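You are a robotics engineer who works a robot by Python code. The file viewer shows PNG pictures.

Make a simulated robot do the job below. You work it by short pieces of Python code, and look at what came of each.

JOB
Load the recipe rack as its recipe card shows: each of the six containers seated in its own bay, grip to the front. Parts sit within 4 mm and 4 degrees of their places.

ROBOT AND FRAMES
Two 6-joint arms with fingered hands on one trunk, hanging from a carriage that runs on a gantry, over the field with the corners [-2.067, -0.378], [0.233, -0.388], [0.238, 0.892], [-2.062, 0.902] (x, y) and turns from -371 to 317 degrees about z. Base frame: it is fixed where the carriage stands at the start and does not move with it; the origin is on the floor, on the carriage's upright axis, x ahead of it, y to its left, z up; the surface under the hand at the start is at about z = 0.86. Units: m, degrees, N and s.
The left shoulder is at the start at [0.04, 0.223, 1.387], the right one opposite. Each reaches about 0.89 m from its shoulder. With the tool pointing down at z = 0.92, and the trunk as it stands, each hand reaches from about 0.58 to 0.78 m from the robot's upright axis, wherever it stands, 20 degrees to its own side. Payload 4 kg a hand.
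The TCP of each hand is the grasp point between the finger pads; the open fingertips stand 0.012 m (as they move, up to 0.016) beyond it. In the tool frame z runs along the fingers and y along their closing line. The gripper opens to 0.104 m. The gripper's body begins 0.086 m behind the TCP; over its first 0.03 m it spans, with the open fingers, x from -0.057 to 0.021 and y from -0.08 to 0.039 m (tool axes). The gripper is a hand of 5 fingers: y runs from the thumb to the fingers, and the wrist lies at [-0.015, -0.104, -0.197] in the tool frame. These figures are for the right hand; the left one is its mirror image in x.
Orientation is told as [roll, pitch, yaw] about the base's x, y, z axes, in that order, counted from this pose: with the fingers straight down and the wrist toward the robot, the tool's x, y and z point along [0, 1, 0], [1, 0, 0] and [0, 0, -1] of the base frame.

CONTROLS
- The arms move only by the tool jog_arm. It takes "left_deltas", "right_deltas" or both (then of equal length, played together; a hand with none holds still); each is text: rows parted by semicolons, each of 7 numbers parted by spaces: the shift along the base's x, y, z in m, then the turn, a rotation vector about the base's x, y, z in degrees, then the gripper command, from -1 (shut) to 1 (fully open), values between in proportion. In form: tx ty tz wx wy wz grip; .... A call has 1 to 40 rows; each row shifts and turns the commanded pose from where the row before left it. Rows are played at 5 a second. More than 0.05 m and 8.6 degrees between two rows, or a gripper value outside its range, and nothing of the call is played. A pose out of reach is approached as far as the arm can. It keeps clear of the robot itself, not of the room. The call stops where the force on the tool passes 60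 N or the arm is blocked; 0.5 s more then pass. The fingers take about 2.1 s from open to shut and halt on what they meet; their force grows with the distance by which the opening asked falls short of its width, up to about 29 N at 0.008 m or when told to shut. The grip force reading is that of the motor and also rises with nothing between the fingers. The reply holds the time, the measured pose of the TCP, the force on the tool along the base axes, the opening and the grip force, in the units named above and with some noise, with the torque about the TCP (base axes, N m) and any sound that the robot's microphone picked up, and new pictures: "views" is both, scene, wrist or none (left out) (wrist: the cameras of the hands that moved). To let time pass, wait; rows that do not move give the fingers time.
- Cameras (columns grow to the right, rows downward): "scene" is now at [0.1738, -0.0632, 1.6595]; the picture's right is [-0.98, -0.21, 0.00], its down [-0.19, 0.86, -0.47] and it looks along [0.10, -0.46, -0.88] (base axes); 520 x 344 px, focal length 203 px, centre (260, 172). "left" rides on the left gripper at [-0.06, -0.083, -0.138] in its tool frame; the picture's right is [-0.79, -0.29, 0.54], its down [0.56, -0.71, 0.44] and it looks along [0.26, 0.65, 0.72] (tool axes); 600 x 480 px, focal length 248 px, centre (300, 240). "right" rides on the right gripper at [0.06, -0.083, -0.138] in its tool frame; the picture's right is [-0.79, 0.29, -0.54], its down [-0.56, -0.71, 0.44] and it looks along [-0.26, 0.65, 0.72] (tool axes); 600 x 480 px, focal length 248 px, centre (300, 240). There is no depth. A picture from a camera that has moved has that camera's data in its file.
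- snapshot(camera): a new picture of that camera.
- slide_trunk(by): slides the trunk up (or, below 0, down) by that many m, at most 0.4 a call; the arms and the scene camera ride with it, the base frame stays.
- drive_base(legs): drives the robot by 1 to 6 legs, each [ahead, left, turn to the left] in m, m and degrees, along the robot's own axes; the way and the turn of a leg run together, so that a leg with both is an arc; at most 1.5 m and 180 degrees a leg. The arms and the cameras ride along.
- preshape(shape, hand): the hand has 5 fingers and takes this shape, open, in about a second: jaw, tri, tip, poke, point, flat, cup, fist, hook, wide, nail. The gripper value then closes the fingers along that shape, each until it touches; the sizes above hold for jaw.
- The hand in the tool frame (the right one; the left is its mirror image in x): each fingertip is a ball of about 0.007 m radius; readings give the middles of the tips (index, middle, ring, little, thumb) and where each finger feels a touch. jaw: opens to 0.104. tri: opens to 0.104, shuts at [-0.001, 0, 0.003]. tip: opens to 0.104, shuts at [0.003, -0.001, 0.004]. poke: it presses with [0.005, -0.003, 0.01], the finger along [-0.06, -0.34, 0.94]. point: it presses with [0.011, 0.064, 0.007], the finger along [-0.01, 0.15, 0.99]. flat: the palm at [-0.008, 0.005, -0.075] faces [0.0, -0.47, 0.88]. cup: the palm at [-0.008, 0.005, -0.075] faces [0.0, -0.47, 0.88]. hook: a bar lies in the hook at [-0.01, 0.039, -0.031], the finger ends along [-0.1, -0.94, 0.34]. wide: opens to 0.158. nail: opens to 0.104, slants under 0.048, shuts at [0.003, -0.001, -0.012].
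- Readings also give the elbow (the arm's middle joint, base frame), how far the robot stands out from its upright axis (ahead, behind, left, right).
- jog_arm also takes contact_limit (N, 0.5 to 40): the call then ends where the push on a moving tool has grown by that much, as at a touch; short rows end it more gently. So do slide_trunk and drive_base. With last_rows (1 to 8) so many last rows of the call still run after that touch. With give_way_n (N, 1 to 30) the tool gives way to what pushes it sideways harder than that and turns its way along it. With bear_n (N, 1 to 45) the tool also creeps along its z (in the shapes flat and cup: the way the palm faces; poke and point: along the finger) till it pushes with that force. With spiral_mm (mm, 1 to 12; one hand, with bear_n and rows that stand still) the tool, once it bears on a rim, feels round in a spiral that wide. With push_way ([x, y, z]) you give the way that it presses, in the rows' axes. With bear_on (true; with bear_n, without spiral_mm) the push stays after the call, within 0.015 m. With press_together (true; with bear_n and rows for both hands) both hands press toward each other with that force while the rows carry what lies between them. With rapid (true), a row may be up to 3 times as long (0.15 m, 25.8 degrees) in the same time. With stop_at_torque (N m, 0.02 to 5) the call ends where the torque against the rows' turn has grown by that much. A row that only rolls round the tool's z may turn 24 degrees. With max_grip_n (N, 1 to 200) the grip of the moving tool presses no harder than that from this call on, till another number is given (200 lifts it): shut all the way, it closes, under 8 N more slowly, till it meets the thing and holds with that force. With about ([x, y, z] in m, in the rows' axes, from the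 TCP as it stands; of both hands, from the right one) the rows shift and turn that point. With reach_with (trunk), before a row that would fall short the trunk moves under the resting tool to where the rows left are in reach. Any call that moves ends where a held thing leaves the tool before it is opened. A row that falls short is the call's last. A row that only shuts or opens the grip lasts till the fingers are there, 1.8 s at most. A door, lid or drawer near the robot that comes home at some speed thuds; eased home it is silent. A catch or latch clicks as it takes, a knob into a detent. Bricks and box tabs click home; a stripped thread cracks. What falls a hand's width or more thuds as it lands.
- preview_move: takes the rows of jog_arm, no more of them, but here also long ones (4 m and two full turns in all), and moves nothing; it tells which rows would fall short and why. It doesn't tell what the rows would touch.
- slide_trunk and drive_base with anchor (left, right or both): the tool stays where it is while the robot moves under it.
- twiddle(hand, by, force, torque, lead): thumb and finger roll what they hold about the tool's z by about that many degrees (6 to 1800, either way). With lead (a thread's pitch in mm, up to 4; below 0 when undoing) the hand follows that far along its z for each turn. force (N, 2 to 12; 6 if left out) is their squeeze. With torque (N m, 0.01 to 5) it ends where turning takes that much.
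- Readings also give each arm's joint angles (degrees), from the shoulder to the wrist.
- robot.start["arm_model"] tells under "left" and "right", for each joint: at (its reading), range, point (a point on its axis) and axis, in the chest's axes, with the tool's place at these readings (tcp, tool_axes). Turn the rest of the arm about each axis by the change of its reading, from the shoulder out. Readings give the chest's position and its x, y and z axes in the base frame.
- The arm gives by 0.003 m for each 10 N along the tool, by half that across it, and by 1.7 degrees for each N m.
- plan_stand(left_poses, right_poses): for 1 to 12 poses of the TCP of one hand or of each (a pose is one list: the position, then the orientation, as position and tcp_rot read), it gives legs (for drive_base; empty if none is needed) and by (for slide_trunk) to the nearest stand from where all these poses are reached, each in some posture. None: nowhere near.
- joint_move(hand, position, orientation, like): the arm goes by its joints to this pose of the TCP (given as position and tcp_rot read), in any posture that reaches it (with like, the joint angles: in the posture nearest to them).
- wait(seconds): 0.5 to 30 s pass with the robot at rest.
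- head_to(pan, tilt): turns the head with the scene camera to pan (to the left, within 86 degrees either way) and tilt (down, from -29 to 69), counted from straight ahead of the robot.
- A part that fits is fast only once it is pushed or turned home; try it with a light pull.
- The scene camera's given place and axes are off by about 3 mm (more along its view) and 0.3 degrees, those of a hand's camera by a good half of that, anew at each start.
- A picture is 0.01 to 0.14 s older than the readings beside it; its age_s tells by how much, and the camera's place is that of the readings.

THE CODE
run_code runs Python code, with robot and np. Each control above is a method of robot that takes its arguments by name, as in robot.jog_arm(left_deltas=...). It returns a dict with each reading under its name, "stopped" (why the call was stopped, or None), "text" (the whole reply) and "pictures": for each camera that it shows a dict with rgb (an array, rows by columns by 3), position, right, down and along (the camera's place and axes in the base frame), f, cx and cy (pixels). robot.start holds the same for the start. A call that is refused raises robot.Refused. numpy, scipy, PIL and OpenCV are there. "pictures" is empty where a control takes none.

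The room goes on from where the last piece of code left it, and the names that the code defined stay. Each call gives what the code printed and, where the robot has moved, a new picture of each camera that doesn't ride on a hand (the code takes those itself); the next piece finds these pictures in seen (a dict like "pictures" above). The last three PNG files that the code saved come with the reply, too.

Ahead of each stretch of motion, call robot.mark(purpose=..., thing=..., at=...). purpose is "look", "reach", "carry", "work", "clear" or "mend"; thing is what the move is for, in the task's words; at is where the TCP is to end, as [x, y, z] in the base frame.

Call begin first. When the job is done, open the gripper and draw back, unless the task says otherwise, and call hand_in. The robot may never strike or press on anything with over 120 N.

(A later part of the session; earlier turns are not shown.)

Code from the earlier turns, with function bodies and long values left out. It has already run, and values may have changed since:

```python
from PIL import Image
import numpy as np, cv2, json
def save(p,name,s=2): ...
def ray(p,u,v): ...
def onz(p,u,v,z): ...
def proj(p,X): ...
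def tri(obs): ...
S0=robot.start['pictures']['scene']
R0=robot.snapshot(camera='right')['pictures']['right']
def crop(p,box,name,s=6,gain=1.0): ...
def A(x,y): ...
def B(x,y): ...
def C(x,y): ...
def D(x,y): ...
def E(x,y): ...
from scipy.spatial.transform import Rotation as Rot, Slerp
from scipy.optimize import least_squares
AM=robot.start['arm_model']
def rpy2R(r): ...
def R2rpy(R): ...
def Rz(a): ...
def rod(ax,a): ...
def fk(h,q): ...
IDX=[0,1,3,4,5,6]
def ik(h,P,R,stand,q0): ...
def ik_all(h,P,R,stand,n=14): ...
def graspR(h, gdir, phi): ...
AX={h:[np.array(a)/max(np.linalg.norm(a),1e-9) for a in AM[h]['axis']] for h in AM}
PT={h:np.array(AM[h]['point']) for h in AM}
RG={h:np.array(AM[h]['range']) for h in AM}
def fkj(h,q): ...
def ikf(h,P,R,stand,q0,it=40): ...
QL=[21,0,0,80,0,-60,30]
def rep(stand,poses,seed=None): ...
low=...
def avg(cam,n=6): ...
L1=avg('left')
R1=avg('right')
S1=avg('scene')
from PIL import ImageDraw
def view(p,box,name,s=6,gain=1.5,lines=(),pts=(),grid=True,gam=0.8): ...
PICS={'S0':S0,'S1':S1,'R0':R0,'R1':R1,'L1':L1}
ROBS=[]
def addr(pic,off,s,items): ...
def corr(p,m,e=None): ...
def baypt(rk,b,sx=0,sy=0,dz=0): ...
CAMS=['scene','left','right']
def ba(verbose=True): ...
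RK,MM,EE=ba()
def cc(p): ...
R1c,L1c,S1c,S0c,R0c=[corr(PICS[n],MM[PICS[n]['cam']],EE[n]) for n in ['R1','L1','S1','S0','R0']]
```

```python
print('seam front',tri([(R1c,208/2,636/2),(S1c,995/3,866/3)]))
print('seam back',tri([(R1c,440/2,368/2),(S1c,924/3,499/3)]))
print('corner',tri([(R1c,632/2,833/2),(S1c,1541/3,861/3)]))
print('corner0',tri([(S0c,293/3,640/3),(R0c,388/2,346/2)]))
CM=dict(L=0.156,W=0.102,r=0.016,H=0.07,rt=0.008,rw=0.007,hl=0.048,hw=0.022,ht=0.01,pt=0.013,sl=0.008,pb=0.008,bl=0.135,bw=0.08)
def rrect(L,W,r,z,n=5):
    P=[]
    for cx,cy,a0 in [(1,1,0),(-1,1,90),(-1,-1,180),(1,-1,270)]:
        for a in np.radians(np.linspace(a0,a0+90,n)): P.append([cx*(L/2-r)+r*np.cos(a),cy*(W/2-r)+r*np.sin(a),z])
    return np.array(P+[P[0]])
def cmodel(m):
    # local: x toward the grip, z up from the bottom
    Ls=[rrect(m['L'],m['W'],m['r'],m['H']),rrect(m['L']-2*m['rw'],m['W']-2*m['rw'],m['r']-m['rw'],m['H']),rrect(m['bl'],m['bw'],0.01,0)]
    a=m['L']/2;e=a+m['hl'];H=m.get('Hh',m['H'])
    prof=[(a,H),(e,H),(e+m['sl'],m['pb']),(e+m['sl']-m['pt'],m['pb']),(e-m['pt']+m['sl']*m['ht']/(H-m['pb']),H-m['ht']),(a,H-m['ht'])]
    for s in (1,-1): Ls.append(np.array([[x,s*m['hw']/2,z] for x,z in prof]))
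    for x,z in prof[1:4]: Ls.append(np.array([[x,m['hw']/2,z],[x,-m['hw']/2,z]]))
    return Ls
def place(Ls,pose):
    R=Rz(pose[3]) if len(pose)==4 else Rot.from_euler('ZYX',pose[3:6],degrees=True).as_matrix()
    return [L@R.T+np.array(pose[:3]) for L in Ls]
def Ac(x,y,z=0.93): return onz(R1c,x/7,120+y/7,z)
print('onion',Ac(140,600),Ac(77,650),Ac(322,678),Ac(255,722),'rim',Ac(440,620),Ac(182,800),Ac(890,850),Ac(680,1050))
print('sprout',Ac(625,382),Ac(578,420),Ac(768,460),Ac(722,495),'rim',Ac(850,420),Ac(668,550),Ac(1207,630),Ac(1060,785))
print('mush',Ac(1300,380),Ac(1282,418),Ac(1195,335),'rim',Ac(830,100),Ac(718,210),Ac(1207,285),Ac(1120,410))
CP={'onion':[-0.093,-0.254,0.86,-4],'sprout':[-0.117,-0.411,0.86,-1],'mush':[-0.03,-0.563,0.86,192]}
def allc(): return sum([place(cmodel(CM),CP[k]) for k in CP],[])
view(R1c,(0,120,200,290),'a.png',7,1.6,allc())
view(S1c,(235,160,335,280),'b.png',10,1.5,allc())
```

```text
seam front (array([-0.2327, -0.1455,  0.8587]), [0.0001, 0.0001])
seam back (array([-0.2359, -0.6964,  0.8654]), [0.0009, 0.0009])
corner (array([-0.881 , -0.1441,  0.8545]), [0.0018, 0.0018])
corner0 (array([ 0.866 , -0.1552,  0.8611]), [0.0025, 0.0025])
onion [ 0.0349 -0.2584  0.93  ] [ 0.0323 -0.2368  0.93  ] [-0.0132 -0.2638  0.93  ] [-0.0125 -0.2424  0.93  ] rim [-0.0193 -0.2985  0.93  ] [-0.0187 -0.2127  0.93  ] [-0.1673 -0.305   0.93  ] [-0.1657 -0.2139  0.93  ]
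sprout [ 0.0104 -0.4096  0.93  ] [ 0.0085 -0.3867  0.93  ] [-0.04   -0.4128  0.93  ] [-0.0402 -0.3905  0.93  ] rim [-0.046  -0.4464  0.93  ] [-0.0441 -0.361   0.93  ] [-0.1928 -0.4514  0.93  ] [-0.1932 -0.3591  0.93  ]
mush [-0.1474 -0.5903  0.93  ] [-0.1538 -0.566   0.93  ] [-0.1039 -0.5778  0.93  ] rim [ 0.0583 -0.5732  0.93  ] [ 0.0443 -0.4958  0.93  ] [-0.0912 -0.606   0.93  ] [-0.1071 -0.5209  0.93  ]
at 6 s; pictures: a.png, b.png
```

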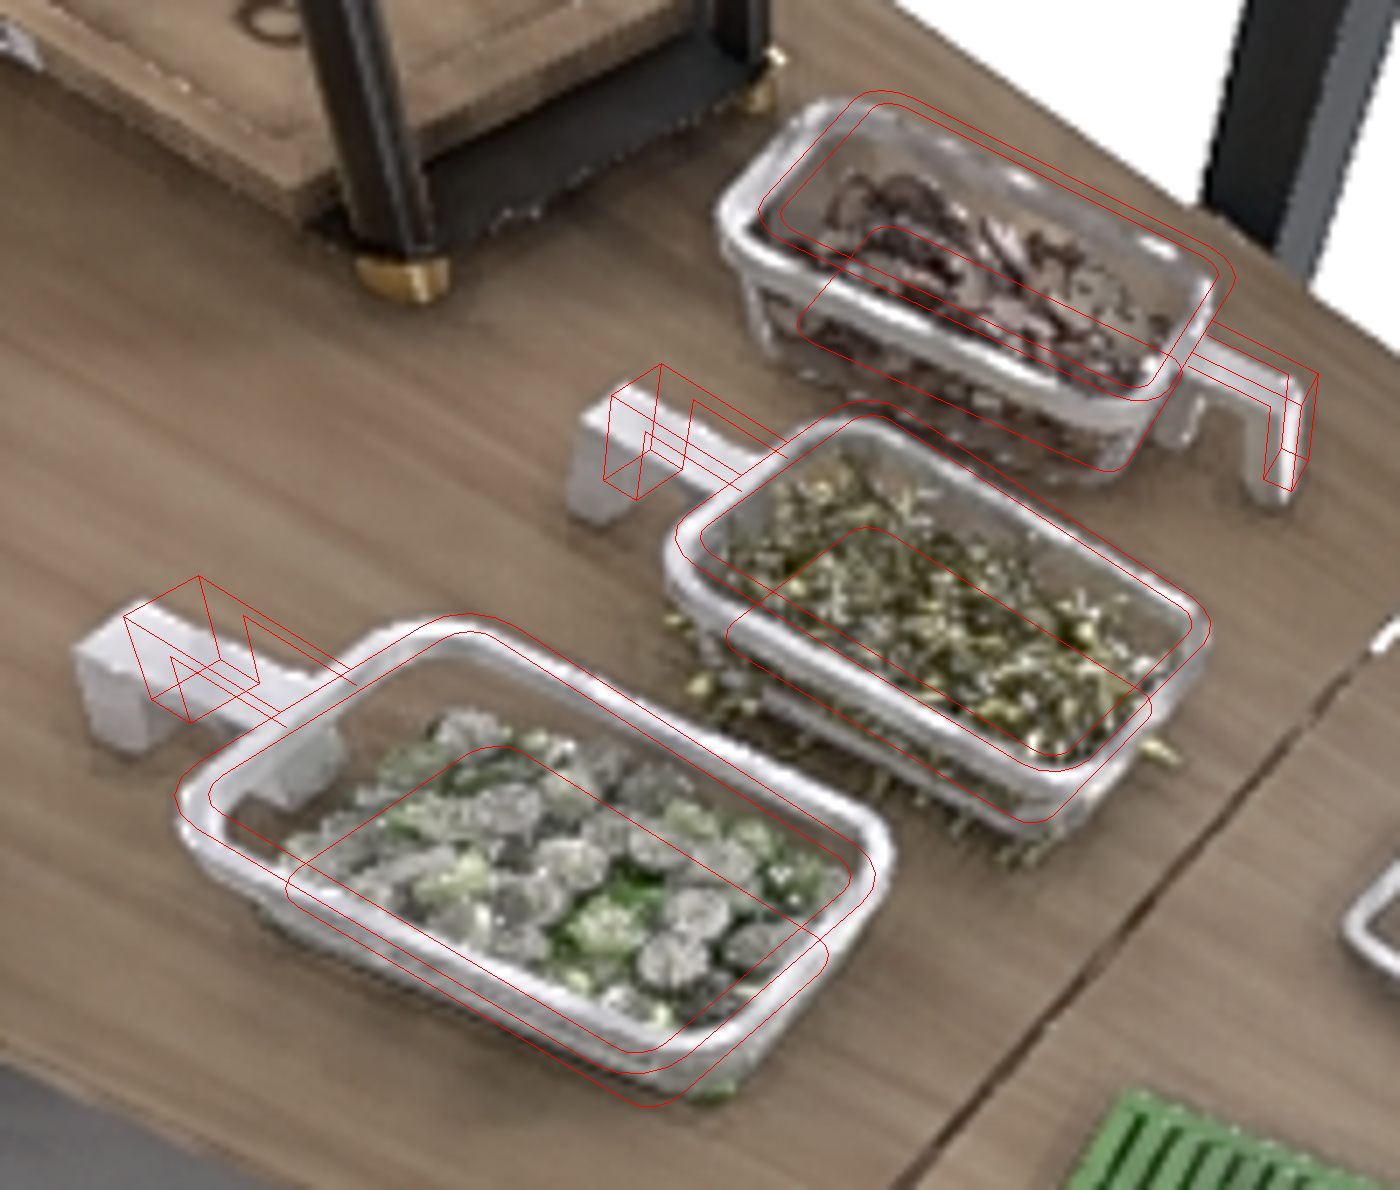

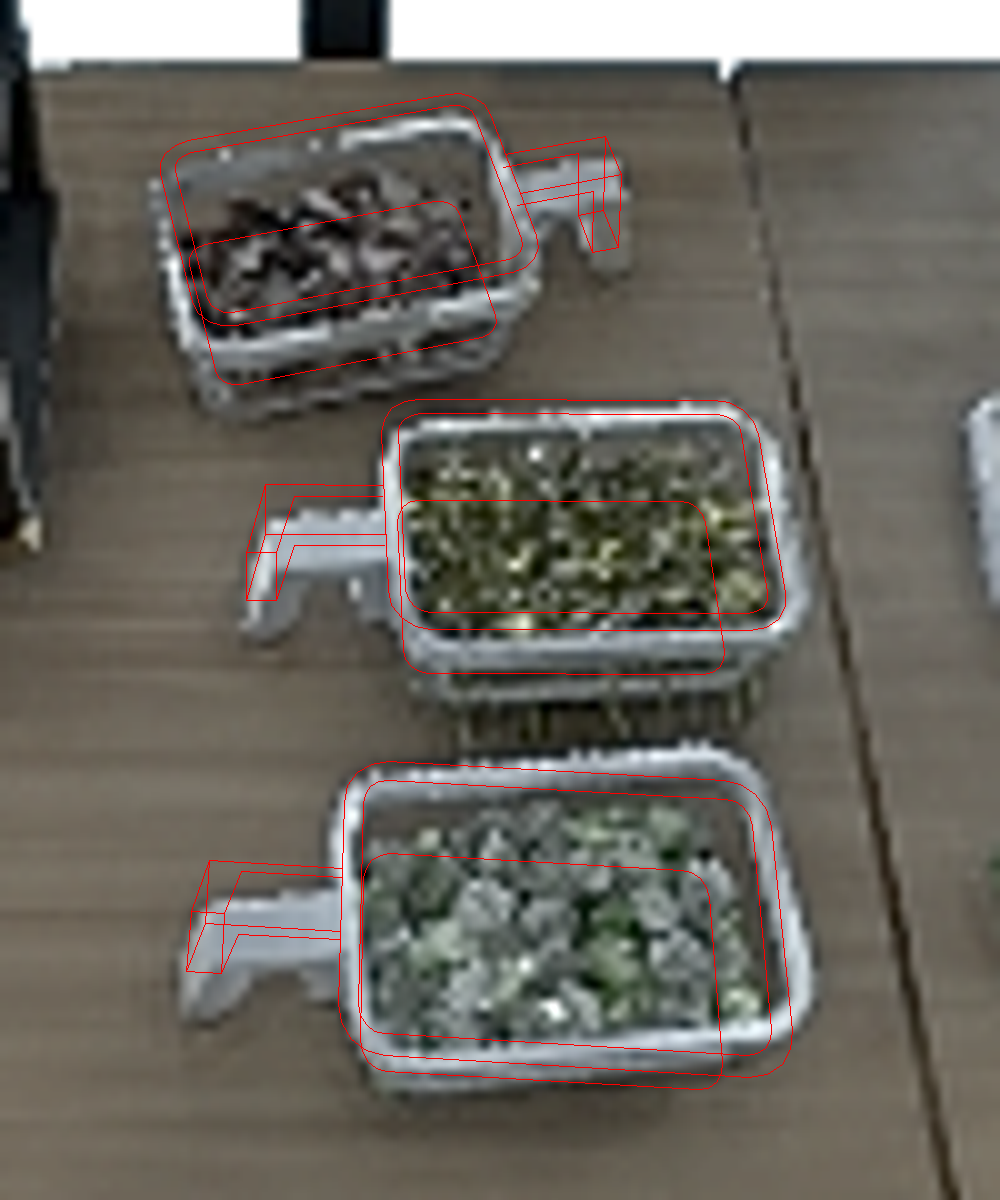

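```python
def cfeat(m):
    a=m['L']/2;e=a+m['hl'];H=m['H']+m.get('dh',0);w=m['hw']/2
    F={'ot':rrect(m['L'],m['W'],m['r'],m['H'],7),'ob':rrect(m['L'],m['W'],m['r'],m['H']-m['rt'],7),
       'it':rrect(m['L']-2*m['rw'],m['W']-2*m['rw'],m['r']-m['rw'],m['H'],7),'bot':rrect(m['bl'],m['bw'],0.012,0)}
    for n,s in (('+',1),('-',-1)):
        P=dict(root=(a,H),top=(e,H),bo=(e+m['sl'],m['pb']),bi=(e+m['sl']-m['pt'],m['pb']+m.get('dpb',0)),inn=(e-m['pt']+m['sl']*m['ht']/(H-m['pb']),H-m['ht']),rootb=(a,H-m['ht']))
        P={k:np.array([[x,s*w,z]]) for k,(x,z) in P.items()}
        for k in P: F[k+n]=P[k]
        F['bar'+n]=np.r_[P['root'],P['top']];F['out'+n]=np.r_[P['top'],P['bo']];F['pin'+n]=np.r_[P['inn'],P['bi']];F['barb'+n]=np.r_[P['rootb'],P['inn']];F['end'+n]=np.r_[P['bo'],P['bi']]
    for k in ['top','bo','bi']: F[k+'x']=np.r_[F[k+'+'],F[k+'-']]
    return F
def cmodel(m):
    return [v for k,v in cfeat(m).items() if len(v)>1]
def pres(uv,x):
    if len(uv)==1: return list(uv[0]-x)
    a=uv[:-1];d=uv[1:]-a;t=np.clip(((x-a)*d).sum(1)/np.maximum((d*d).sum(1),1e-12),0,1)
    e=x-(a+t[:,None]*d);n=np.linalg.norm(e,axis=1);i=n.argmin()
    return [n[i]*np.sign(d[i,0]*e[i,1]-d[i,1]*e[i,0])]
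COBS=[]; CPIC={'R1':R1c,'S1':S1c,'L1':L1c,'S0':S0c,'R0':R0c}
def addc(pic,c,off,s,items,sig=None):
    for k,*xy in items:
        for x,y in xy: COBS.append((pic,c,k,np.array([off[0]+x/s,off[1]+y/s]),sig or (0.7 if pic[0]=='S' else 0.5)))
addc('R1','onion',(0,120),7,[('ot',(350,652),(440,618),(600,678),(750,757),(860,815)),('ob',(215,868),(400,962),(560,1040),(860,925)),('top-',(140,600)),('top+',(77,650)),('bo+',(88,735)),('bi+',(137,755)),('bar-',(250,645)),('barb+',(220,725))])
addc('R1','sprout',(0,120),7,[('ot',(790,442),(850,419),(1000,490),(1150,580)),('ob',(700,622),(850,705),(1000,785),(1185,705)),('top-',(625,382)),('top+',(578,420)),('bo+',(567,505)),('bi+',(598,528)),('bar-',(720,437)),('barb+',(680,487))])
addc('R1','mush',(0,120),7,[('ot',(760,155),(830,99),(950,138),(1150,238)),('ob',(740,262),(900,340),(1080,422)),('top+',(1300,380)),('top-',(1282,418)),('bo-',(1280,508)),('bar+',(1250,357))])
addc('S1','onion',(235,160),10,[('ot',(450,767),(650,750),(333,850),(790,880)),('ob',(480,1070),(700,1050)),('top-',(213,900)),('bo+',(185,1015)),('bi+',(215,1020)),('bar-',(290,893))])
addc('S1','sprout',(235,160),10,[('ot',(480,417),(680,408),(380,480),(790,510)),('ob',(500,668),(700,655)),('top-',(270,520)),('bo+',(243,635)),('bi+',(272,640)),('bar-',(340,512))])
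addc('S1','mush',(235,160),10,[('ot',(260,152),(420,120),(158,230)),('ob',(280,365),(460,325)),('top+',(618,160)),('bo-',(627,268)),('bar+',(560,168))])
CM0=dict(CM); 
def cfit(keys,conts,prior=0.004,obs=None,verbose=True):
    obs=[o for o in (obs or COBS) if o[1] in conts]
    def un(x):
        m=dict(CM); m.update(zip(keys,x)); k=len(keys)
        return m,{c:[x[k+3*i],x[k+3*i+1],ZT,x[k+3*i+2]] for i,c in enumerate(conts)}
    def f(x):
        m,ps=un(x);F=cfeat(m);r=[]
        for pic,c,k,uv,sg in obs: r+=[v/sg for v in pres(proj(CPIC[pic],place([F[k]],ps[c])[0]),uv)]
        return np.r_[r,[(m[k]-CM0[k])/prior for k in keys]]
    x0=np.r_[[CM[k] for k in keys],np.ravel([[CP[c][0],CP[c][1],CP[c][3]] for c in conts])]
    s=least_squares(f,x0,x_scale='jac',loss='soft_l1'); m,ps=un(s.x); CM.update(m); CP.update(ps)
    if verbose: print({k:round(float(v),4) for k,v in CM.items()},{c:np.round(ps[c],4).tolist() for c in ps},'rms %.2f max %.1f'%(np.sqrt(np.mean(s.fun**2)),np.abs(s.fun).max()))
ZT=0.86
CP={'onion':[-0.093,-0.258,0.86,4],'sprout':[-0.118,-0.405,0.86,2],'mush':[-0.025,-0.55,0.86,192]}
cfit(['L','W','r','H','rt','hl','hw','ht','pt','sl','pb'],list(CP))
view(R1c,(0,120,200,290),'a.png',7,1.6,allc())
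view(S1c,(235,160,335,280),'b.png',10,1.5,allc())
```

```text
{'L': 0.1618, 'W': 0.1038, 'r': 0.0248, 'H': 0.073, 'rt': 0.0123, 'rw': 0.007, 'hl': 0.0477, 'hw': 0.0227, 'ht': 0.0077, 'pt': 0.0126, 'sl': 0.0112, 'pb': 0.0079, 'bl': 0.135, 'bw': 0.08} {'onion': [-0.0958, -0.2556, 0.86, 3.8229], 'sprout': [-0.1215, -0.4017, 0.86, 2.2159], 'mush': [-0.0265, -0.5479, 0.86, 192.4891]} rms 0.79 max 3.3
at 6 s; pictures: a.png, b.png
```

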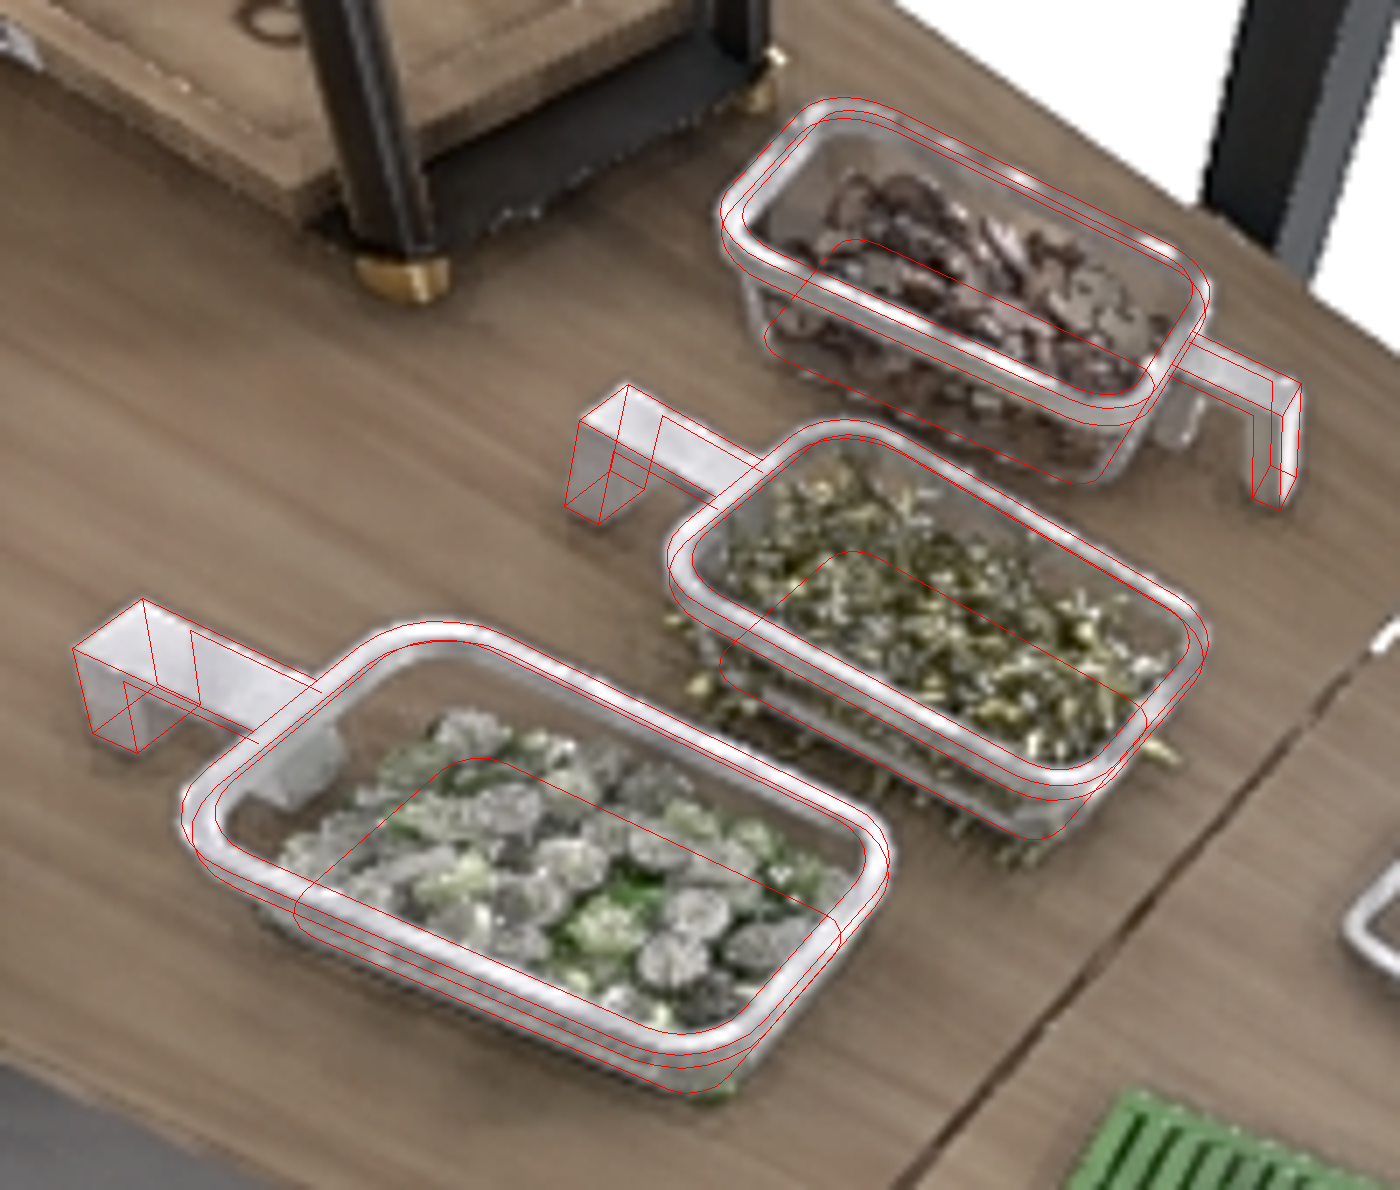

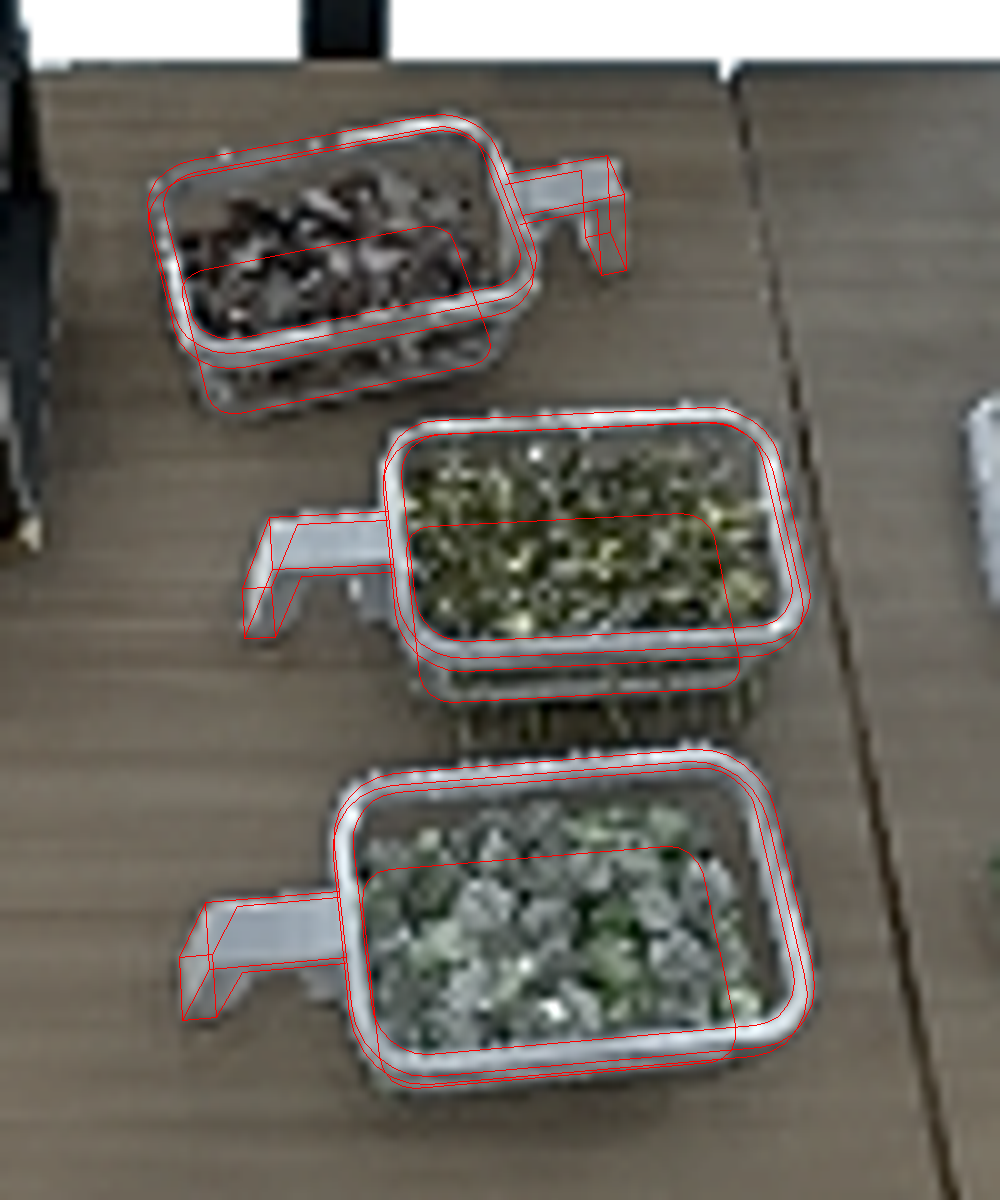

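```python
from scipy.interpolate import CubicSpline, PchipInterpolator
BOX={'table':([-0.89,-0.72,0.0],[0.87,-0.145,0.86]),'wall':([0.868,-1,0],[1.2,1.5,3]),'window':([-2,-1.0,0],[1,-0.72,3]),
 'lowboard':([0.103,-0.61,0.86],[0.527,-0.416,0.911]),'upboard':([0.103,-0.61,1.075],[0.527,-0.416,1.102]),
 'postR':([0.106,-0.442,0.86],[0.126,-0.422,1.08]),'postL':([0.504,-0.442,0.86],[0.524,-0.422,1.08]),
 'postRb':([0.104,-0.613,0.86],[0.124,-0.593,1.52]),'postLb':([0.504,-0.613,0.86],[0.524,-0.593,1.52]),'card':([0.11,-0.61,1.2],[0.52,-0.588,1.53])}
CP.update({'tomato':[0.565,-0.285,0.86,-8],'ginger':[0.60,-0.50,0.86,0],'empty':[0.63,-0.62,0.86,0]})
def dbox(X,lo,hi):
    q=np.maximum(np.array(lo)-X,X-np.array(hi)); return np.linalg.norm(np.maximum(q,0),axis=1)+np.minimum(q.max(1),0)
def dcont(X,pose):
    Y=(X-np.array(pose[:3]))@Rz(pose[3])
    return np.minimum(dbox(Y,[-0.081,-0.052,0],[0.081,0.052,0.073]),dbox(Y,[0.08,-0.0115,0.008],[0.14,0.0115,0.073]))
def handballs(h,op=0.05):
    B=[]; y=op/2+0.007
    for x,z in [(0.009,0.003),(-0.01,0.004),(-0.029,0),(-0.05,-0.016)]:
        B+=[(x,y,z,0.008),(x,y*0.6+0.026,-0.022+z/2,0.009),(x,y*0.35+0.034,-0.045,0.011),(x,0.027,-0.085,0.012),(x*0.9-0.002,-0.005,-0.11,0.016),(x*0.7-0.004,-0.04,-0.135,0.022)]
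    B+=[(0,-y,0.003,0.008),(0,-y*0.7-0.016,-0.025,0.011),(0.002,-0.05,-0.06,0.016),(0,-0.058,-0.1,0.022),(-0.015,-0.07,-0.152,0.036),(-0.015,-0.104,-0.197,0.05),(0.06,-0.083,-0.138,0.022)]
    B=np.array(B)
    if h=='left': B[:,0]*=-1
    return B
def contpts():
    P=[rrect(0.162,0.104,0.022,0.073,3),rrect(0.143,0.084,0.012,0,3)]
    P=[np.concatenate([np.linspace(a,b,4) for a,b in zip(L[:-1],L[1:])]) for L in P]
    return np.concatenate(P+[np.array([[0.14,0.011,0.008],[0.14,-0.011,0.008]])])
CPTS=contpts()
def clearance(h,P,R,pts=None,held=None,skip=(),op=0.05):
    B=handballs(h,op); X=B[:,:3]@R.T+P; rad=B[:,3]; tag=['hand']*(len(B)-2)+['wrist','cam']
    if pts is not None:
        for a,b,r,t in [(pts[1],pts[3],0.06,'upper'),(pts[3],pts[4],0.06,'elbow'),(pts[4],pts[4]+(pts[4]-pts[3])*0+ (pts[5]-pts[4]),0.055,'fore')]:
            X=np.r_[X,np.linspace(a,b,6)]; rad=np.r_[rad,[r]*6]; tag+=[t]*6
    if held is not None:
        Y=(CPTS@held[1].T+held[0])@R.T+P; X=np.r_[X,Y]; rad=np.r_[rad,np.zeros(len(Y))]; tag+=['cont']*len(Y)
    out={}; tag=np.array(tag)
    for n in list(BOX)+list(CP):
        if n in skip: continue
        d=(dbox(X,*BOX[n]) if n in BOX else dcont(X,CP[n]))-rad
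        for t in set(tag): out[(str(t),n)]=d[tag==t].min()
    return out
def gpose(h,pose,phi,s0,d0):
    e=CM['L']/2+CM['hl']; R=Rz(pose[3])
    return np.array(pose[:3])+R@np.array([e+s0,0,CM['H']-d0]),graspR(h,pose[3],phi)
def inhand(P,R,pose): return R.T@(np.array(pose[:3])-P),R.T@Rz(pose[3])
def tcp_for(held,pos,yaw):
    R=Rz(yaw)@held[1].T; return np.array(pos)-R@held[0],R
def baypose(b,dz=0): return list(baypt(RK,b,0,0,-0.010+dz))+[90+RK[2]]
def path(W,step=0.035,astep=6.5,ease=3):
    # W: list of (P,R); shape-keeping spline, eased at both ends
    Ps=np.array([w[0] for w in W]); Rs=Rot.from_matrix([w[1] for w in W])
    ang=np.degrees((Rs[1:]*Rs[:-1].inv()).magnitude()); seg=np.maximum(np.hypot(np.linalg.norm(np.diff(Ps,axis=0),axis=1)/step,ang/astep),1e-3)
    t=np.r_[0,np.cumsum(seg)]; Q=Rs.as_quat()
    for i in range(1,len(Q)):
        if Q[i]@Q[i-1]<0: Q[i]*=-1
    fp=PchipInterpolator(t,Ps); fq=PchipInterpolator(t,Q)
    tt=np.linspace(0,t[-1],400); PP=fp(tt); RR=Rot.from_quat(fq(tt))
    ds=np.maximum(np.linalg.norm(np.diff(PP,axis=0),axis=1)/step,np.degrees((RR[1:]*RR[:-1].inv()).magnitude())/astep)+1e-9
    s=np.r_[0,np.cumsum(ds)]; n=1
    while True:
        k=np.arange(n); v=np.minimum(1,np.minimum((k+1)/(ease+1),(n-k)/(ease+1)))
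        if v.sum()>=s[-1]: break
        n+=1
    u=np.interp(np.r_[0,np.cumsum(v)]/v.sum()*s[-1],s,tt)
    return [(p,r) for p,r in zip(fp(u),Rot.from_quat(fq(u)).as_matrix())]
def rows(T,g):
    g=np.broadcast_to(g,(len(T)-1,)); out=[]
    for (a,Ra),(b,Rb),gg in zip(T[:-1],T[1:],g):
        out.append(' '.join('%.5f'%x for x in b-a)+' '+' '.join('%.3f'%x for x in Rot.from_matrix(Rb@Ra.T).as_rotvec(degrees=True))+' %.3f'%gg)
    return '; '.join(out)
def check(h,T,stand,q0,held=None,skip=(),op=0.05,lim=0.03,verbose=True):
    q=np.array(q0,float); worst={}; Q=[]; mg=99; er=0
    for i,(P,R) in enumerate(T):
        q,e,pts,m=ikf(h,P,R,stand,q); Q.append(q); mg=min(mg,m.min()); er=max(er,e)
        for k,d in clearance(h,P,R,pts,held,skip,op).items():
            if d<worst.get(k,(lim,))[0]: worst[k]=(round(float(d),3),i)
    Q=np.array(Q)
    if verbose: print('n',len(T)-1,'margin %.0f err %.4f'%(mg,er),'qmin',Q.min(0).round(),'qmax',Q.max(0).round(),'maxstep',np.abs(np.diff(Q,axis=0)).max().round(),'\n   ',worst)
    return Q
PHI=58;S0G=-0.010;D0G=0.0035
Pg,Rg=gpose('left',CP['sprout'],PHI,S0G,D0G); held=inhand(Pg,Rg,CP['sprout']); print(Pg)
def wp(h,x,y,z,g,phi=None): return (np.array([x,y,z]),graspR(h,g,PHI if phi is None else phi))
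Pb,Rb=tcp_for(held,baypose(4)[:3],baypose(4)[3]); print(Pb)
W=[(Pg,Rg),(Pg+[0,0.005,0.05],Rg),wp('left',0.0,-0.345,1.025,4),wp('left',0.12,-0.27,1.025,20),wp('left',0.32,-0.27,1.02,55),wp('left',0.42,-0.30,1.005,84),(Pb+[0,0,0.025],Rb)]
T=path(W)
for stand in [[-0.1,0.15,-90,1.387],[-0.12,0.2,-85,1.387],[-0.06,0.2,-90,1.387],[-0.15,0.17,-80,1.387],[-0.12,0.2,-90,1.387]]:
    print(stand); Q=check('left',T,stand,QL,held,skip=('sprout',),op=0.022)
    rep(stand,[('onion','left',gpose('left',CP['onion'],PHI,S0G,D0G)[0],4,PHI),('pre5','left',[0.29,-0.25,1.0],70,PHI),('b5','left',[0.315,-0.39,0.97],90,PHI)])
view(S1c,(0,60,130,200),'a.png',8,1.5,pts=[L1['position']]+list(handballs('left',0.104)[:,:3]@rpy2R([0,0,-90.7]).T+np.array([0.441,-0.4031,1.3083])))
```

```text
[-0.0029 -0.3971  0.9295]
[ 0.432  -0.3882  0.97  ]
[-0.1, 0.15, -90, 1.387]
n 24 margin 5 err 0.0000 qmin [-29. -18.   0.  92. -14. -85.  10.] qmax [ 11.  50.   0. 136.  15. -58. 115.] maxstep 13.0 
    {('cont', 'table'): (0.0, 0), ('hand', 'postR'): (0.008, 0), ('hand', 'upboard'): (0.022, 4), ('cont', 'onion'): (0.022, 10), ('cont', 'postR'): (-0.003, 13), ('cont', 'lowboard'): (0.015, 24), ('cont', 'postL'): (0.021, 23), ('cont', 'postLb'): (0.029, 24)}
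  onion [-15. -13.   0. 123.  16. -69.   6.] err 0.0000 margin 10 elbow [0.04 0.17 1.06]
  pre5 [-21.  19.   0. 128. -16. -72.  94.] err 0.0000 margin 16 elbow [0.23 0.2  1.07]
  b5 [  9.   6.   0.  94. -32. -75. 102.] err 0.0000 margin 29 elbow [0.16 0.03 1.05]
[-0.12, 0.2, -85, 1.387]
n 24 margin 6 err 0.0000 qmin [ -4. -17.   0.  72. -20. -84.   6.] qmax [ 26.  29.   0. 124.  17. -63.  96.] maxstep 9.0 
    {('cont', 'table'): (0.0, 0), ('hand', 'postR'): (0.008, 0), ('hand', 'upboard'): (0.022, 4), ('cont', 'onion'): (0.022, 10), ('cont', 'postR'): (-0.003, 13), ('cont', 'lowboard'): (0.015, 24), ('cont', 'postL'): (0.021, 23), ('cont', 'postLb'): (0.029, 24)}
  onion [ -4. -13.   0. 113.  17. -72.   5.] err 0.0000 margin 10 elbow [0.03 0.16 1.05]
  pre5 [ -5.  11.   0. 117. -15. -72.  81.] err 0.0000 margin 27 elbow [0.17 0.18 1.05]
  b5 [ 22.   2.   0.  76. -35. -68. 100.] err 0.0000 margin 25 elbow [0.13 0.03 1.08]
[-0.06, 0.2, -90, 1.387]
n 24 margin -0 err 0.0000 qmin [-10. -23.   0.  83. -22. -82.  11.] qmax [ 19.  26.   0. 128.  11. -61. 101.] maxstep 9.0 
    {('cont', 'table'): (0.0, 0), ('hand', 'postR'): (0.008, 0), ('hand', 'upboard'): (0.022, 4), ('cont', 'onion'): (0.022, 10), ('cont', 'postR'): (-0.003, 13), ('cont', 'lowboard'): (0.015, 24), ('cont', 'postL'): (0.021, 23), ('cont', 'postLb'): (0.029, 24)}
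  onion [ -7. -20.   0. 114.   9. -69.   5.] err 0.0000 margin 3 elbow [0.04 0.17 1.06]
  pre5 [ -9.   4.   0. 121. -24. -73.  82.] err 0.0000 margin 23 elbow [0.18 0.18 1.04]
  b5 [ 17.  -0.   0.  83. -39. -73. 104.] err 0.0000 margin 23 elbow [0.16 0.03 1.07]
[-0.15, 0.17, -80, 1.387]
n 24 margin 4 err 0.0001 qmin [ -3. -19.   0.  71. -19. -87.   2.] qmax [ 27.  29.   0. 125.  20. -63.  92.] maxstep 9.0 
    {('cont', 'table'): (0.0, 0), ('hand', 'postR'): (0.008, 0), ('hand', 'upboard'): (0.022, 4), ('cont', 'onion'): (0.022, 10), ('cont', 'postR'): (-0.003, 13), ('cont', 'lowboard'): (0.015, 24), ('cont', 'postL'): (0.021, 23), ('cont', 'postLb'): (0.029, 24)}
  onion [ -5. -12.   0. 114.  21. -75.   1.] err 0.0000 margin 11 elbow [0.01 0.15 1.05]
  pre5 [ -5.  12.   0. 117. -11. -70.  76.] err 0.0000 margin 27 elbow [0.15 0.18 1.05]
  b5 [ 21.   0.   0.  77. -34. -65.  96.] err 0.0000 margin 23 elbow [0.11 0.02 1.08]
[-0.12, 0.2, -90, 1.387]
n 24 margin 12 err 0.0001 qmin [-15. -11.   0.  78. -15. -83.  11.] qmax [ 19.  43.   0. 127.  19. -61. 105.] maxstep 9.0 
    {('cont', 'table'): (0.0, 0), ('hand', 'postR'): (0.008, 0), ('hand', 'upboard'): (0.022, 4), ('cont', 'onion'): (0.022, 10), ('cont', 'postR'): (-0.003, 13), ('cont', 'lowboard'): (0.015, 24), ('cont', 'postL'): (0.021, 23), ('cont', 'postLb'): (0.029, 24)}
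  onion [ -7.  -7.   0. 116.  19. -69.  11.] err 0.0000 margin 16 elbow [0.06 0.17 1.04]
  pre5 [-12.  21.   0. 120. -12. -72.  92.] err 0.0001 margin 24 elbow [0.22 0.2  1.07]
  b5 [ 17.   8.   0.  82. -31. -71. 103.] err 0.0000 margin 31 elbow [0.15 0.03 1.07]
at 6 s; pictures: a.png
```

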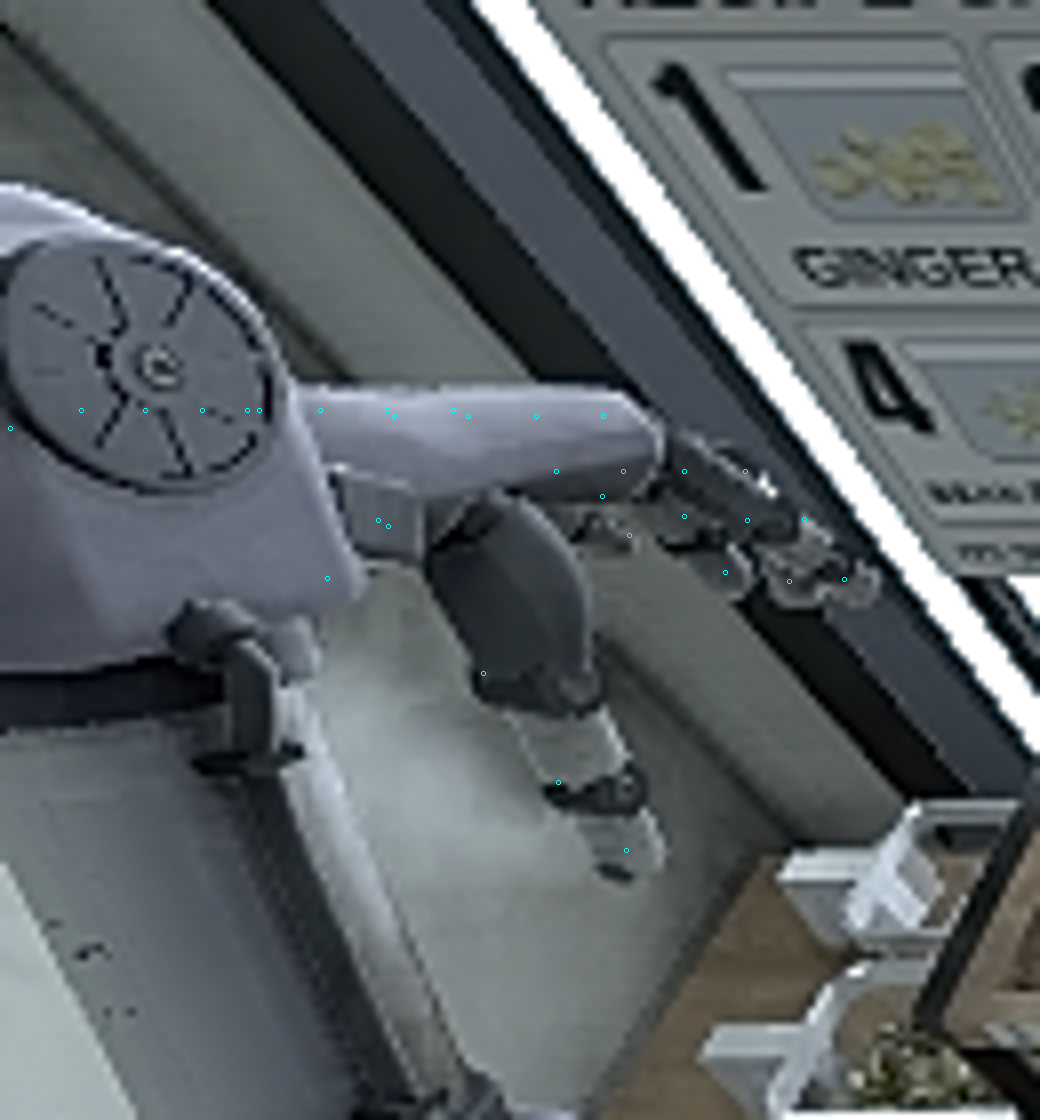

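```python
PHI=62;S0G=-0.0105;D0G=0.0033
LAST={}
def upd(r):
    LAST.update({k:v for k,v in r.items() if k not in('pictures','text')}); return r
def cur(h): return np.array(LAST[h+'_position']),rpy2R(LAST[h+'_tcp_rot'])
def stand():
    c=LAST['chest position']; a=LAST['chest axes'][0]; return [c[0],c[1],float(np.degrees(np.arctan2(a[1],a[0]))),c[2]]
def qnow(h): return LAST[h+'_joint angles']
def G(op): return op/0.052-1
def brief(r,h):
    print('stopped',r['stopped'],'| t',r['t'],{k[len(h)+1:]:v for k,v in r.items() if k.startswith(h) and 'elbow' not in k})
    ex=[l for l in r['text'].split('\n') if not l.startswith(('left_','right_','t:','trunk','robot x','stands','chest','head'))]
    if ex: print(ex)
robot.mark(purpose="reach",thing="bean sprouts container",at=[-0.003,-0.397,0.93])
r=upd(robot.drive_base(legs=[[0.005,-0.145,0]])); brief(r,'left'); print(stand())
S2=avg('scene');L2=avg('left')
Pg,Rg=gpose('left',CP['sprout'],PHI,S0G,D0G)
P0,R0_=cur('left')
W=[(P0,R0_),wp('left',0.12,-0.36,1.25,1,78),wp('left',0.012,-0.365,1.13,2,66),(Pg+[0.004,0.008,0.065],Rg)]
T=path(W,step=0.042)
Q=check('left',T,stand(),qnow('left'),op=0.06,lim=0.04)
print(robot.preview_move(left_deltas=rows(T,G(0.048)))['text'])
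```

```text
stopped None | t 7.9 {'position': [0.2956, -0.4052, 1.3082], 'tcp_rot': [0.0, 0.0, -90.6], 'contact_force': [0.1, 0.1, -0.2], 'wrist_torque': [-0.02, -0.01, 0.01], 'opening': 0.1038, 'grip_force': 0.0, 'shape': 'jaw', 'fingertips': [[-0.0107, 0.0581, 0.0029], [0.0102, 0.0585, 0.0042], [0.0316, 0.0587, -0.0003], [0.0543, 0.0554, -0.0178], [0.0006, -0.0594, 0.0026]], 'joint angles': [57.1, 26.4, 0.0, 95.1, 27.3, -114.6, 2.5]}
[-0.1227, 0.1917, -90.58445512617766, 1.3877]
n 15 margin -8 err 0.0000 qmin [  18.  -13.    0.   95.    5. -123.    3.] qmax [ 57.  26.   0. 117.  27. -76.  16.] maxstep 8.0 
    {('hand', 'upboard'): (0.008, 13), ('hand', 'postR'): (0.01, 15)}
left hand would fall short: row 2, 3, 4, 5 (row 2: joint 5 at its end (1 is at the shoulder); short by 0.021 m and 1.0 degrees; another posture of the arm reaches the last pose; with reach_with the robot looks for a place from which the rows are in reach)
left fingertips at the last pose, as now bent (base frame): [[-0.009, -0.447, 0.997], [0.009, -0.448, 0.987], [0.029, -0.447, 0.98], [0.059, -0.442, 0.985], [-0.003, -0.33, 0.993]]
at 8 s; pictures: scene
```

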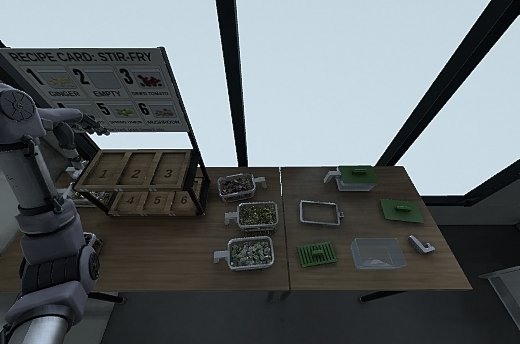

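```python
W=[(P0,R0_),wp('left',0.19,-0.385,1.215,0,80),wp('left',0.03,-0.345,1.135,2,68),wp('left',-0.008,-0.36,1.05,2.2,63),(Pg+[-0.003,0.012,0.06],Rg)]
T=path(W,step=0.042)
Q=check('left',T,stand(),qnow('left'),op=0.048,lim=0.04); print(Q[:6,5])
pv=robot.preview_move(left_deltas=rows(T,G(0.048)))['text']; print(pv)
```

```text
n 15 margin 0 err 0.0000 qmin [  16.  -14.    0.   95.    5. -115.    3.] qmax [ 57.  26.   0. 120.  30. -76.  18.] maxstep 8.0 
    {('hand', 'upboard'): (0.021, 13), ('hand', 'postR'): (0.018, 15), ('hand', 'sprout'): (0.036, 15)}
[-114.5439 -114.2888 -113.721  -112.7958 -111.6078 -110.6615]
left hand would fall short: row 11, 12 (row 11: the arm would meet the robot's body; short by 0.035 m and 2.0 degrees; another posture of the arm reaches the last pose; with reach_with the robot looks for a place from which the rows are in reach)
left fingertips at the last pose, as now bent (base frame): [[-0.016, -0.443, 0.992], [0.002, -0.443, 0.981], [0.022, -0.443, 0.975], [0.052, -0.438, 0.98], [-0.01, -0.326, 0.988]]
at 8 s; pictures: scene
```

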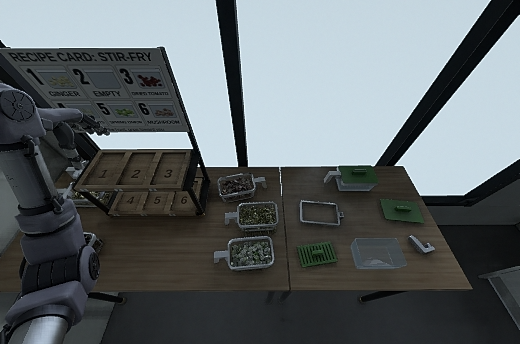

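```python
print(Q[8:].round())
def pvw(h,T,g=0):
    t=robot.preview_move(**{h+'_deltas':rows(T,g)})['text']; print('  PV:',t.split('\n')[0][:260])
def sub(T,k=2): return T[:1]+T[1:-1][k-1::k]+T[-1:]
Wa=[(P0,R0_),wp('left',0.19,-0.385,1.215,0,80),wp('left',0.05,-0.35,1.14,2,68),wp('left',0.003,-0.365,1.05,2.2,63),(Pg+[0.002,0.008,0.06],Rg)]
Ta=path(Wa,step=0.042); Q=check('left',Ta,stand(),qnow('left'),op=0.048,lim=0.04); print(Q[8:,:2].round().tolist()); pvw('left',Ta)
held=inhand(Pg,Rg,CP['sprout']); Pb,Rb=tcp_for(held,baypose(4)[:3],baypose(4)[3])
Wb=[(Pg,Rg),(Pg+[0,0.008,0.05],Rg),wp('left',0.015,-0.345,1.025,3),wp('left',0.12,-0.255,1.025,14),wp('left',0.33,-0.25,1.02,50),wp('left',0.42,-0.29,1.005,82),(Pb+[0,0,0.025],Rb)]
Tb=path(Wb); Q=check('left',Tb,stand(),QL,held,skip=('sprout',),op=0.022); print(Q[:,:2].round().tolist()); pvw('left',sub(Ta)+Tb)
Po,Ro=gpose('left',CP['onion'],PHI,S0G,D0G)
Wc=[(Po+[0.03,0,0.05],Ro),(Po,Ro),(Po+[0.03,0,0.06],Ro),wp('left',0.15,-0.225,1.005,18),wp('left',0.28,-0.24,1.005,62),wp('left',0.315,-0.39,0.995,90)]
Tc=path(Wc); Q=check('left',Tc,stand(),QL,held,skip=('sprout','onion'),op=0.022); print(Q[:,:2].round().tolist()); pvw('left',sub(Ta)+Tc)
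```

```text
[[  31.   -1.    0.  119.   13. -110.   17.]
 [  27.   -8.    0.  120.    7. -108.   15.]
 [  23.  -13.    0.  118.    5. -102.   14.]
 [  20.  -14.    0.  114.    5.  -95.   14.]
 [  17.  -14.    0.  110.    7.  -87.   13.]
 [  16.  -12.    0.  105.    9.  -81.   13.]
 [  16.  -11.    0.  101.   11.  -78.   13.]
 [  17.  -10.    0.   99.   11.  -76.   13.]]
n 15 margin 0 err 0.0000 qmin [  17.  -11.    0.   95.    8. -115.    3.] qmax [ 57.  26.   0. 119.  29. -76.  19.] maxstep 7.0 
    {('hand', 'upboard'): (0.013, 13), ('hand', 'postR'): (0.012, 15), ('hand', 'sprout'): (0.037, 15)}
[[31.0, 2.0], [27.0, -5.0], [23.0, -9.0], [20.0, -11.0], [18.0, -11.0], [17.0, -10.0], [17.0, -10.0], [17.0, -9.0]]
  PV: every row is in reach
n 25 margin 13 err 0.0001 qmin [-29. -10.   0.  79. -13. -85.  10.] qmax [ 19.  61.   0. 131.  23. -52. 110.] maxstep 13.0 
    {('cont', 'table'): (0.0, 0), ('hand', 'postR'): (0.012, 0), ('hand', 'upboard'): (0.019, 4), ('cont', 'onion'): (0.022, 5), ('cont', 'postR'): (0.026, 13), ('cont', 'lowboard'): (0.015, 25), ('cont', 'postL'): (0.021, 24), ('cont', 'postLb'): (0.029, 25)}
[[16.0, -8.0], [17.0, -8.0], [17.0, -9.0], [17.0, -9.0], [15.0, -10.0], [13.0, -9.0], [8.0, -6.0], [3.0, -2.0], [-2.0, 4.0], [-6.0, 13.0], [-10.0, 22.0], [-13.0, 30.0], [-17.0, 39.0], [-21.0, 47.0], [-25.0, 54.0], [-28.0, 59.0], [-29.0, 61.0], [-26.0, 58.0], [-22.0, 54.0], [-16.0, 49.0], [-10.0, 43.0], [-1.0, 36.0], [8.0, 31.0], [14.0, 28.0], [18.0, 26.0], [19.0, 25.0]]
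  PV: every row is in reach
n 22 margin 11 err 0.0000 qmin [-21.  -8.   0.  86. -28. -81.  10.] qmax [ 19.  32.   0. 133.  23. -63.  98.] maxstep 11.0 
    {('cont', 'table'): (0.006, 3), ('cont', 'postR'): (0.025, 13), ('cont', 'lowboard'): (0.014, 22)}
[[-7.0, -2.0], [-7.0, -3.0], [-7.0, -5.0], [-8.0, -8.0], [-7.0, -7.0], [-6.0, -3.0], [-7.0, 5.0], [-11.0, 13.0], [-16.0, 21.0], [-19.0, 27.0], [-20.0, 30.0], [-21.0, 31.0], [-21.0, 32.0], [-21.0, 31.0], [-19.0, 30.0], [-17.0, 28.0], [-13.0, 25.0], [-7.0, 20.0], [1.0, 16.0], [8.0, 13.0], [13.0, 11.0], [17.0, 10.0], [19.0, 10.0]]
  PV: every row is in reach
at 8 s; pictures: scene
```

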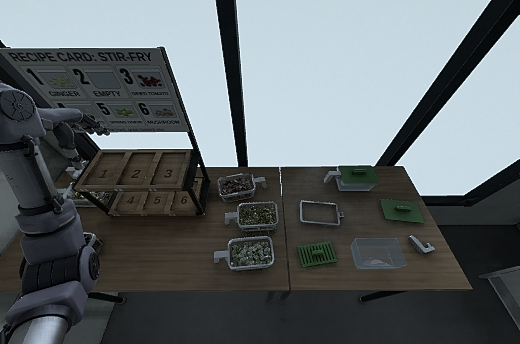

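```python
Wa=[(P0,R0_),wp('left',0.19,-0.385,1.215,0,80),wp('left',0.055,-0.345,1.14,2,68),wp('left',0.006,-0.352,1.05,2.2,63),(Pg+[0.0,0.012,0.055],Rg)]
Ta=path(Wa,step=0.042); Q=check('left',Ta,stand(),qnow('left'),op=0.048,lim=0.04)
t=robot.preview_move(left_deltas=rows(Ta,G(0.048)))['text']; print(t)
if 'every row' in t:
    r=upd(robot.jog_arm(left_deltas=rows(Ta,G(0.048)))); brief(r,'left'); print(Ta[-1][0],R2rpy(Ta[-1][1]))
    L3=avg('left'); S3=avg('scene')
    view(cc(L3),(0,0,600,480),'a.png',2,1.6,allc())
    view(cc(L3),(270,170,520,400),'b.png',6,1.6)
```

```text
n 15 margin 0 err 0.0000 qmin [  15.  -11.    0.   95.    9. -115.    3.] qmax [ 57.  26.   0. 120.  29. -75.  20.] maxstep 7.0 
    {('hand', 'upboard'): (0.022, 13), ('hand', 'postR'): (0.016, 15), ('hand', 'sprout'): (0.031, 15)}
left hand would fall short: row 12 (row 12: the arm would meet the robot's body; short by 0.013 m and 0.0 degrees; another posture of the arm reaches the last pose; with reach_with the robot looks for a place from which the rows are in reach)
left fingertips at the last pose, as now bent (base frame): [[-0.013, -0.443, 0.987], [0.005, -0.444, 0.976], [0.025, -0.443, 0.97], [0.055, -0.438, 0.975], [-0.008, -0.326, 0.983]]
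at 8 s; pictures: scene
```

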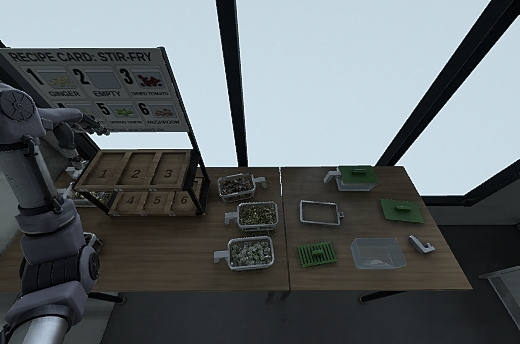

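```python
Wa=[(P0,R0_),wp('left',0.19,-0.385,1.215,0,80),wp('left',0.07,-0.345,1.14,2,67),wp('left',0.02,-0.347,1.05,2.2,62),(Pg+[0.0,0.012,0.055],Rg)]
Ta=path(Wa,step=0.042); Q=check('left',Ta,stand(),qnow('left'),op=0.048,lim=0.04)
t=robot.preview_move(left_deltas=rows(Ta,G(0.048)))['text']; print(t)
if 'every row' in t:
    r=upd(robot.jog_arm(left_deltas=rows(Ta,G(0.048)))); brief(r,'left'); print(Ta[-1][0],R2rpy(Ta[-1][1]))
    L3=avg('left'); S3=avg('scene')
    view(cc(L3),(0,0,600,480),'a.png',2,1.6,allc())
    view(cc(L3),(270,170,520,400),'b.png',6,1.6)
```

```text
n 15 margin 0 err 0.0000 qmin [  14.  -10.    0.   95.   12. -115.    3.] qmax [ 57.  26.   0. 121.  29. -75.  22.] maxstep 7.0 
    {('hand', 'upboard'): (0.018, 11), ('hand', 'postR'): (0.016, 15), ('hand', 'sprout'): (0.031, 15)}
every row is in reach
left fingertips at the last pose, as now bent (base frame): [[-0.013, -0.443, 0.987], [0.006, -0.444, 0.976], [0.026, -0.443, 0.97], [0.055, -0.438, 0.975], [-0.007, -0.326, 0.983]]
stopped None | t 11.2 {'position': [-0.0051, -0.3832, 0.9841], 'tcp_rot': [-27.9, 0.3, -88.0], 'contact_force': [0.3, 0.2, -1.0], 'wrist_torque': [-0.01, 0.02, 0.03], 'opening': 0.0473, 'grip_force': 0.1, 'shape': 'jaw', 'fingertips': [[-0.0078, 0.0313, 0.0037], [0.01, 0.0308, 0.0032], [0.0295, 0.0305, -0.0002], [0.0509, 0.0319, -0.0111], [-0.0003, -0.0318, 0.0025]], 'joint angles': [16.2, -9.7, 0.0, 98.9, 11.7, -75.6, 12.7], "joints allow a turn about the tool's z of": [130.0, 0.0]}
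["left joints allow a turn about the tool's z of: [130.0, 0.0]"]
[-0.0034 -0.3851  0.9847] [-28.       0.     -87.7841]
at 11 s; pictures: scene, a.png, b.png
```

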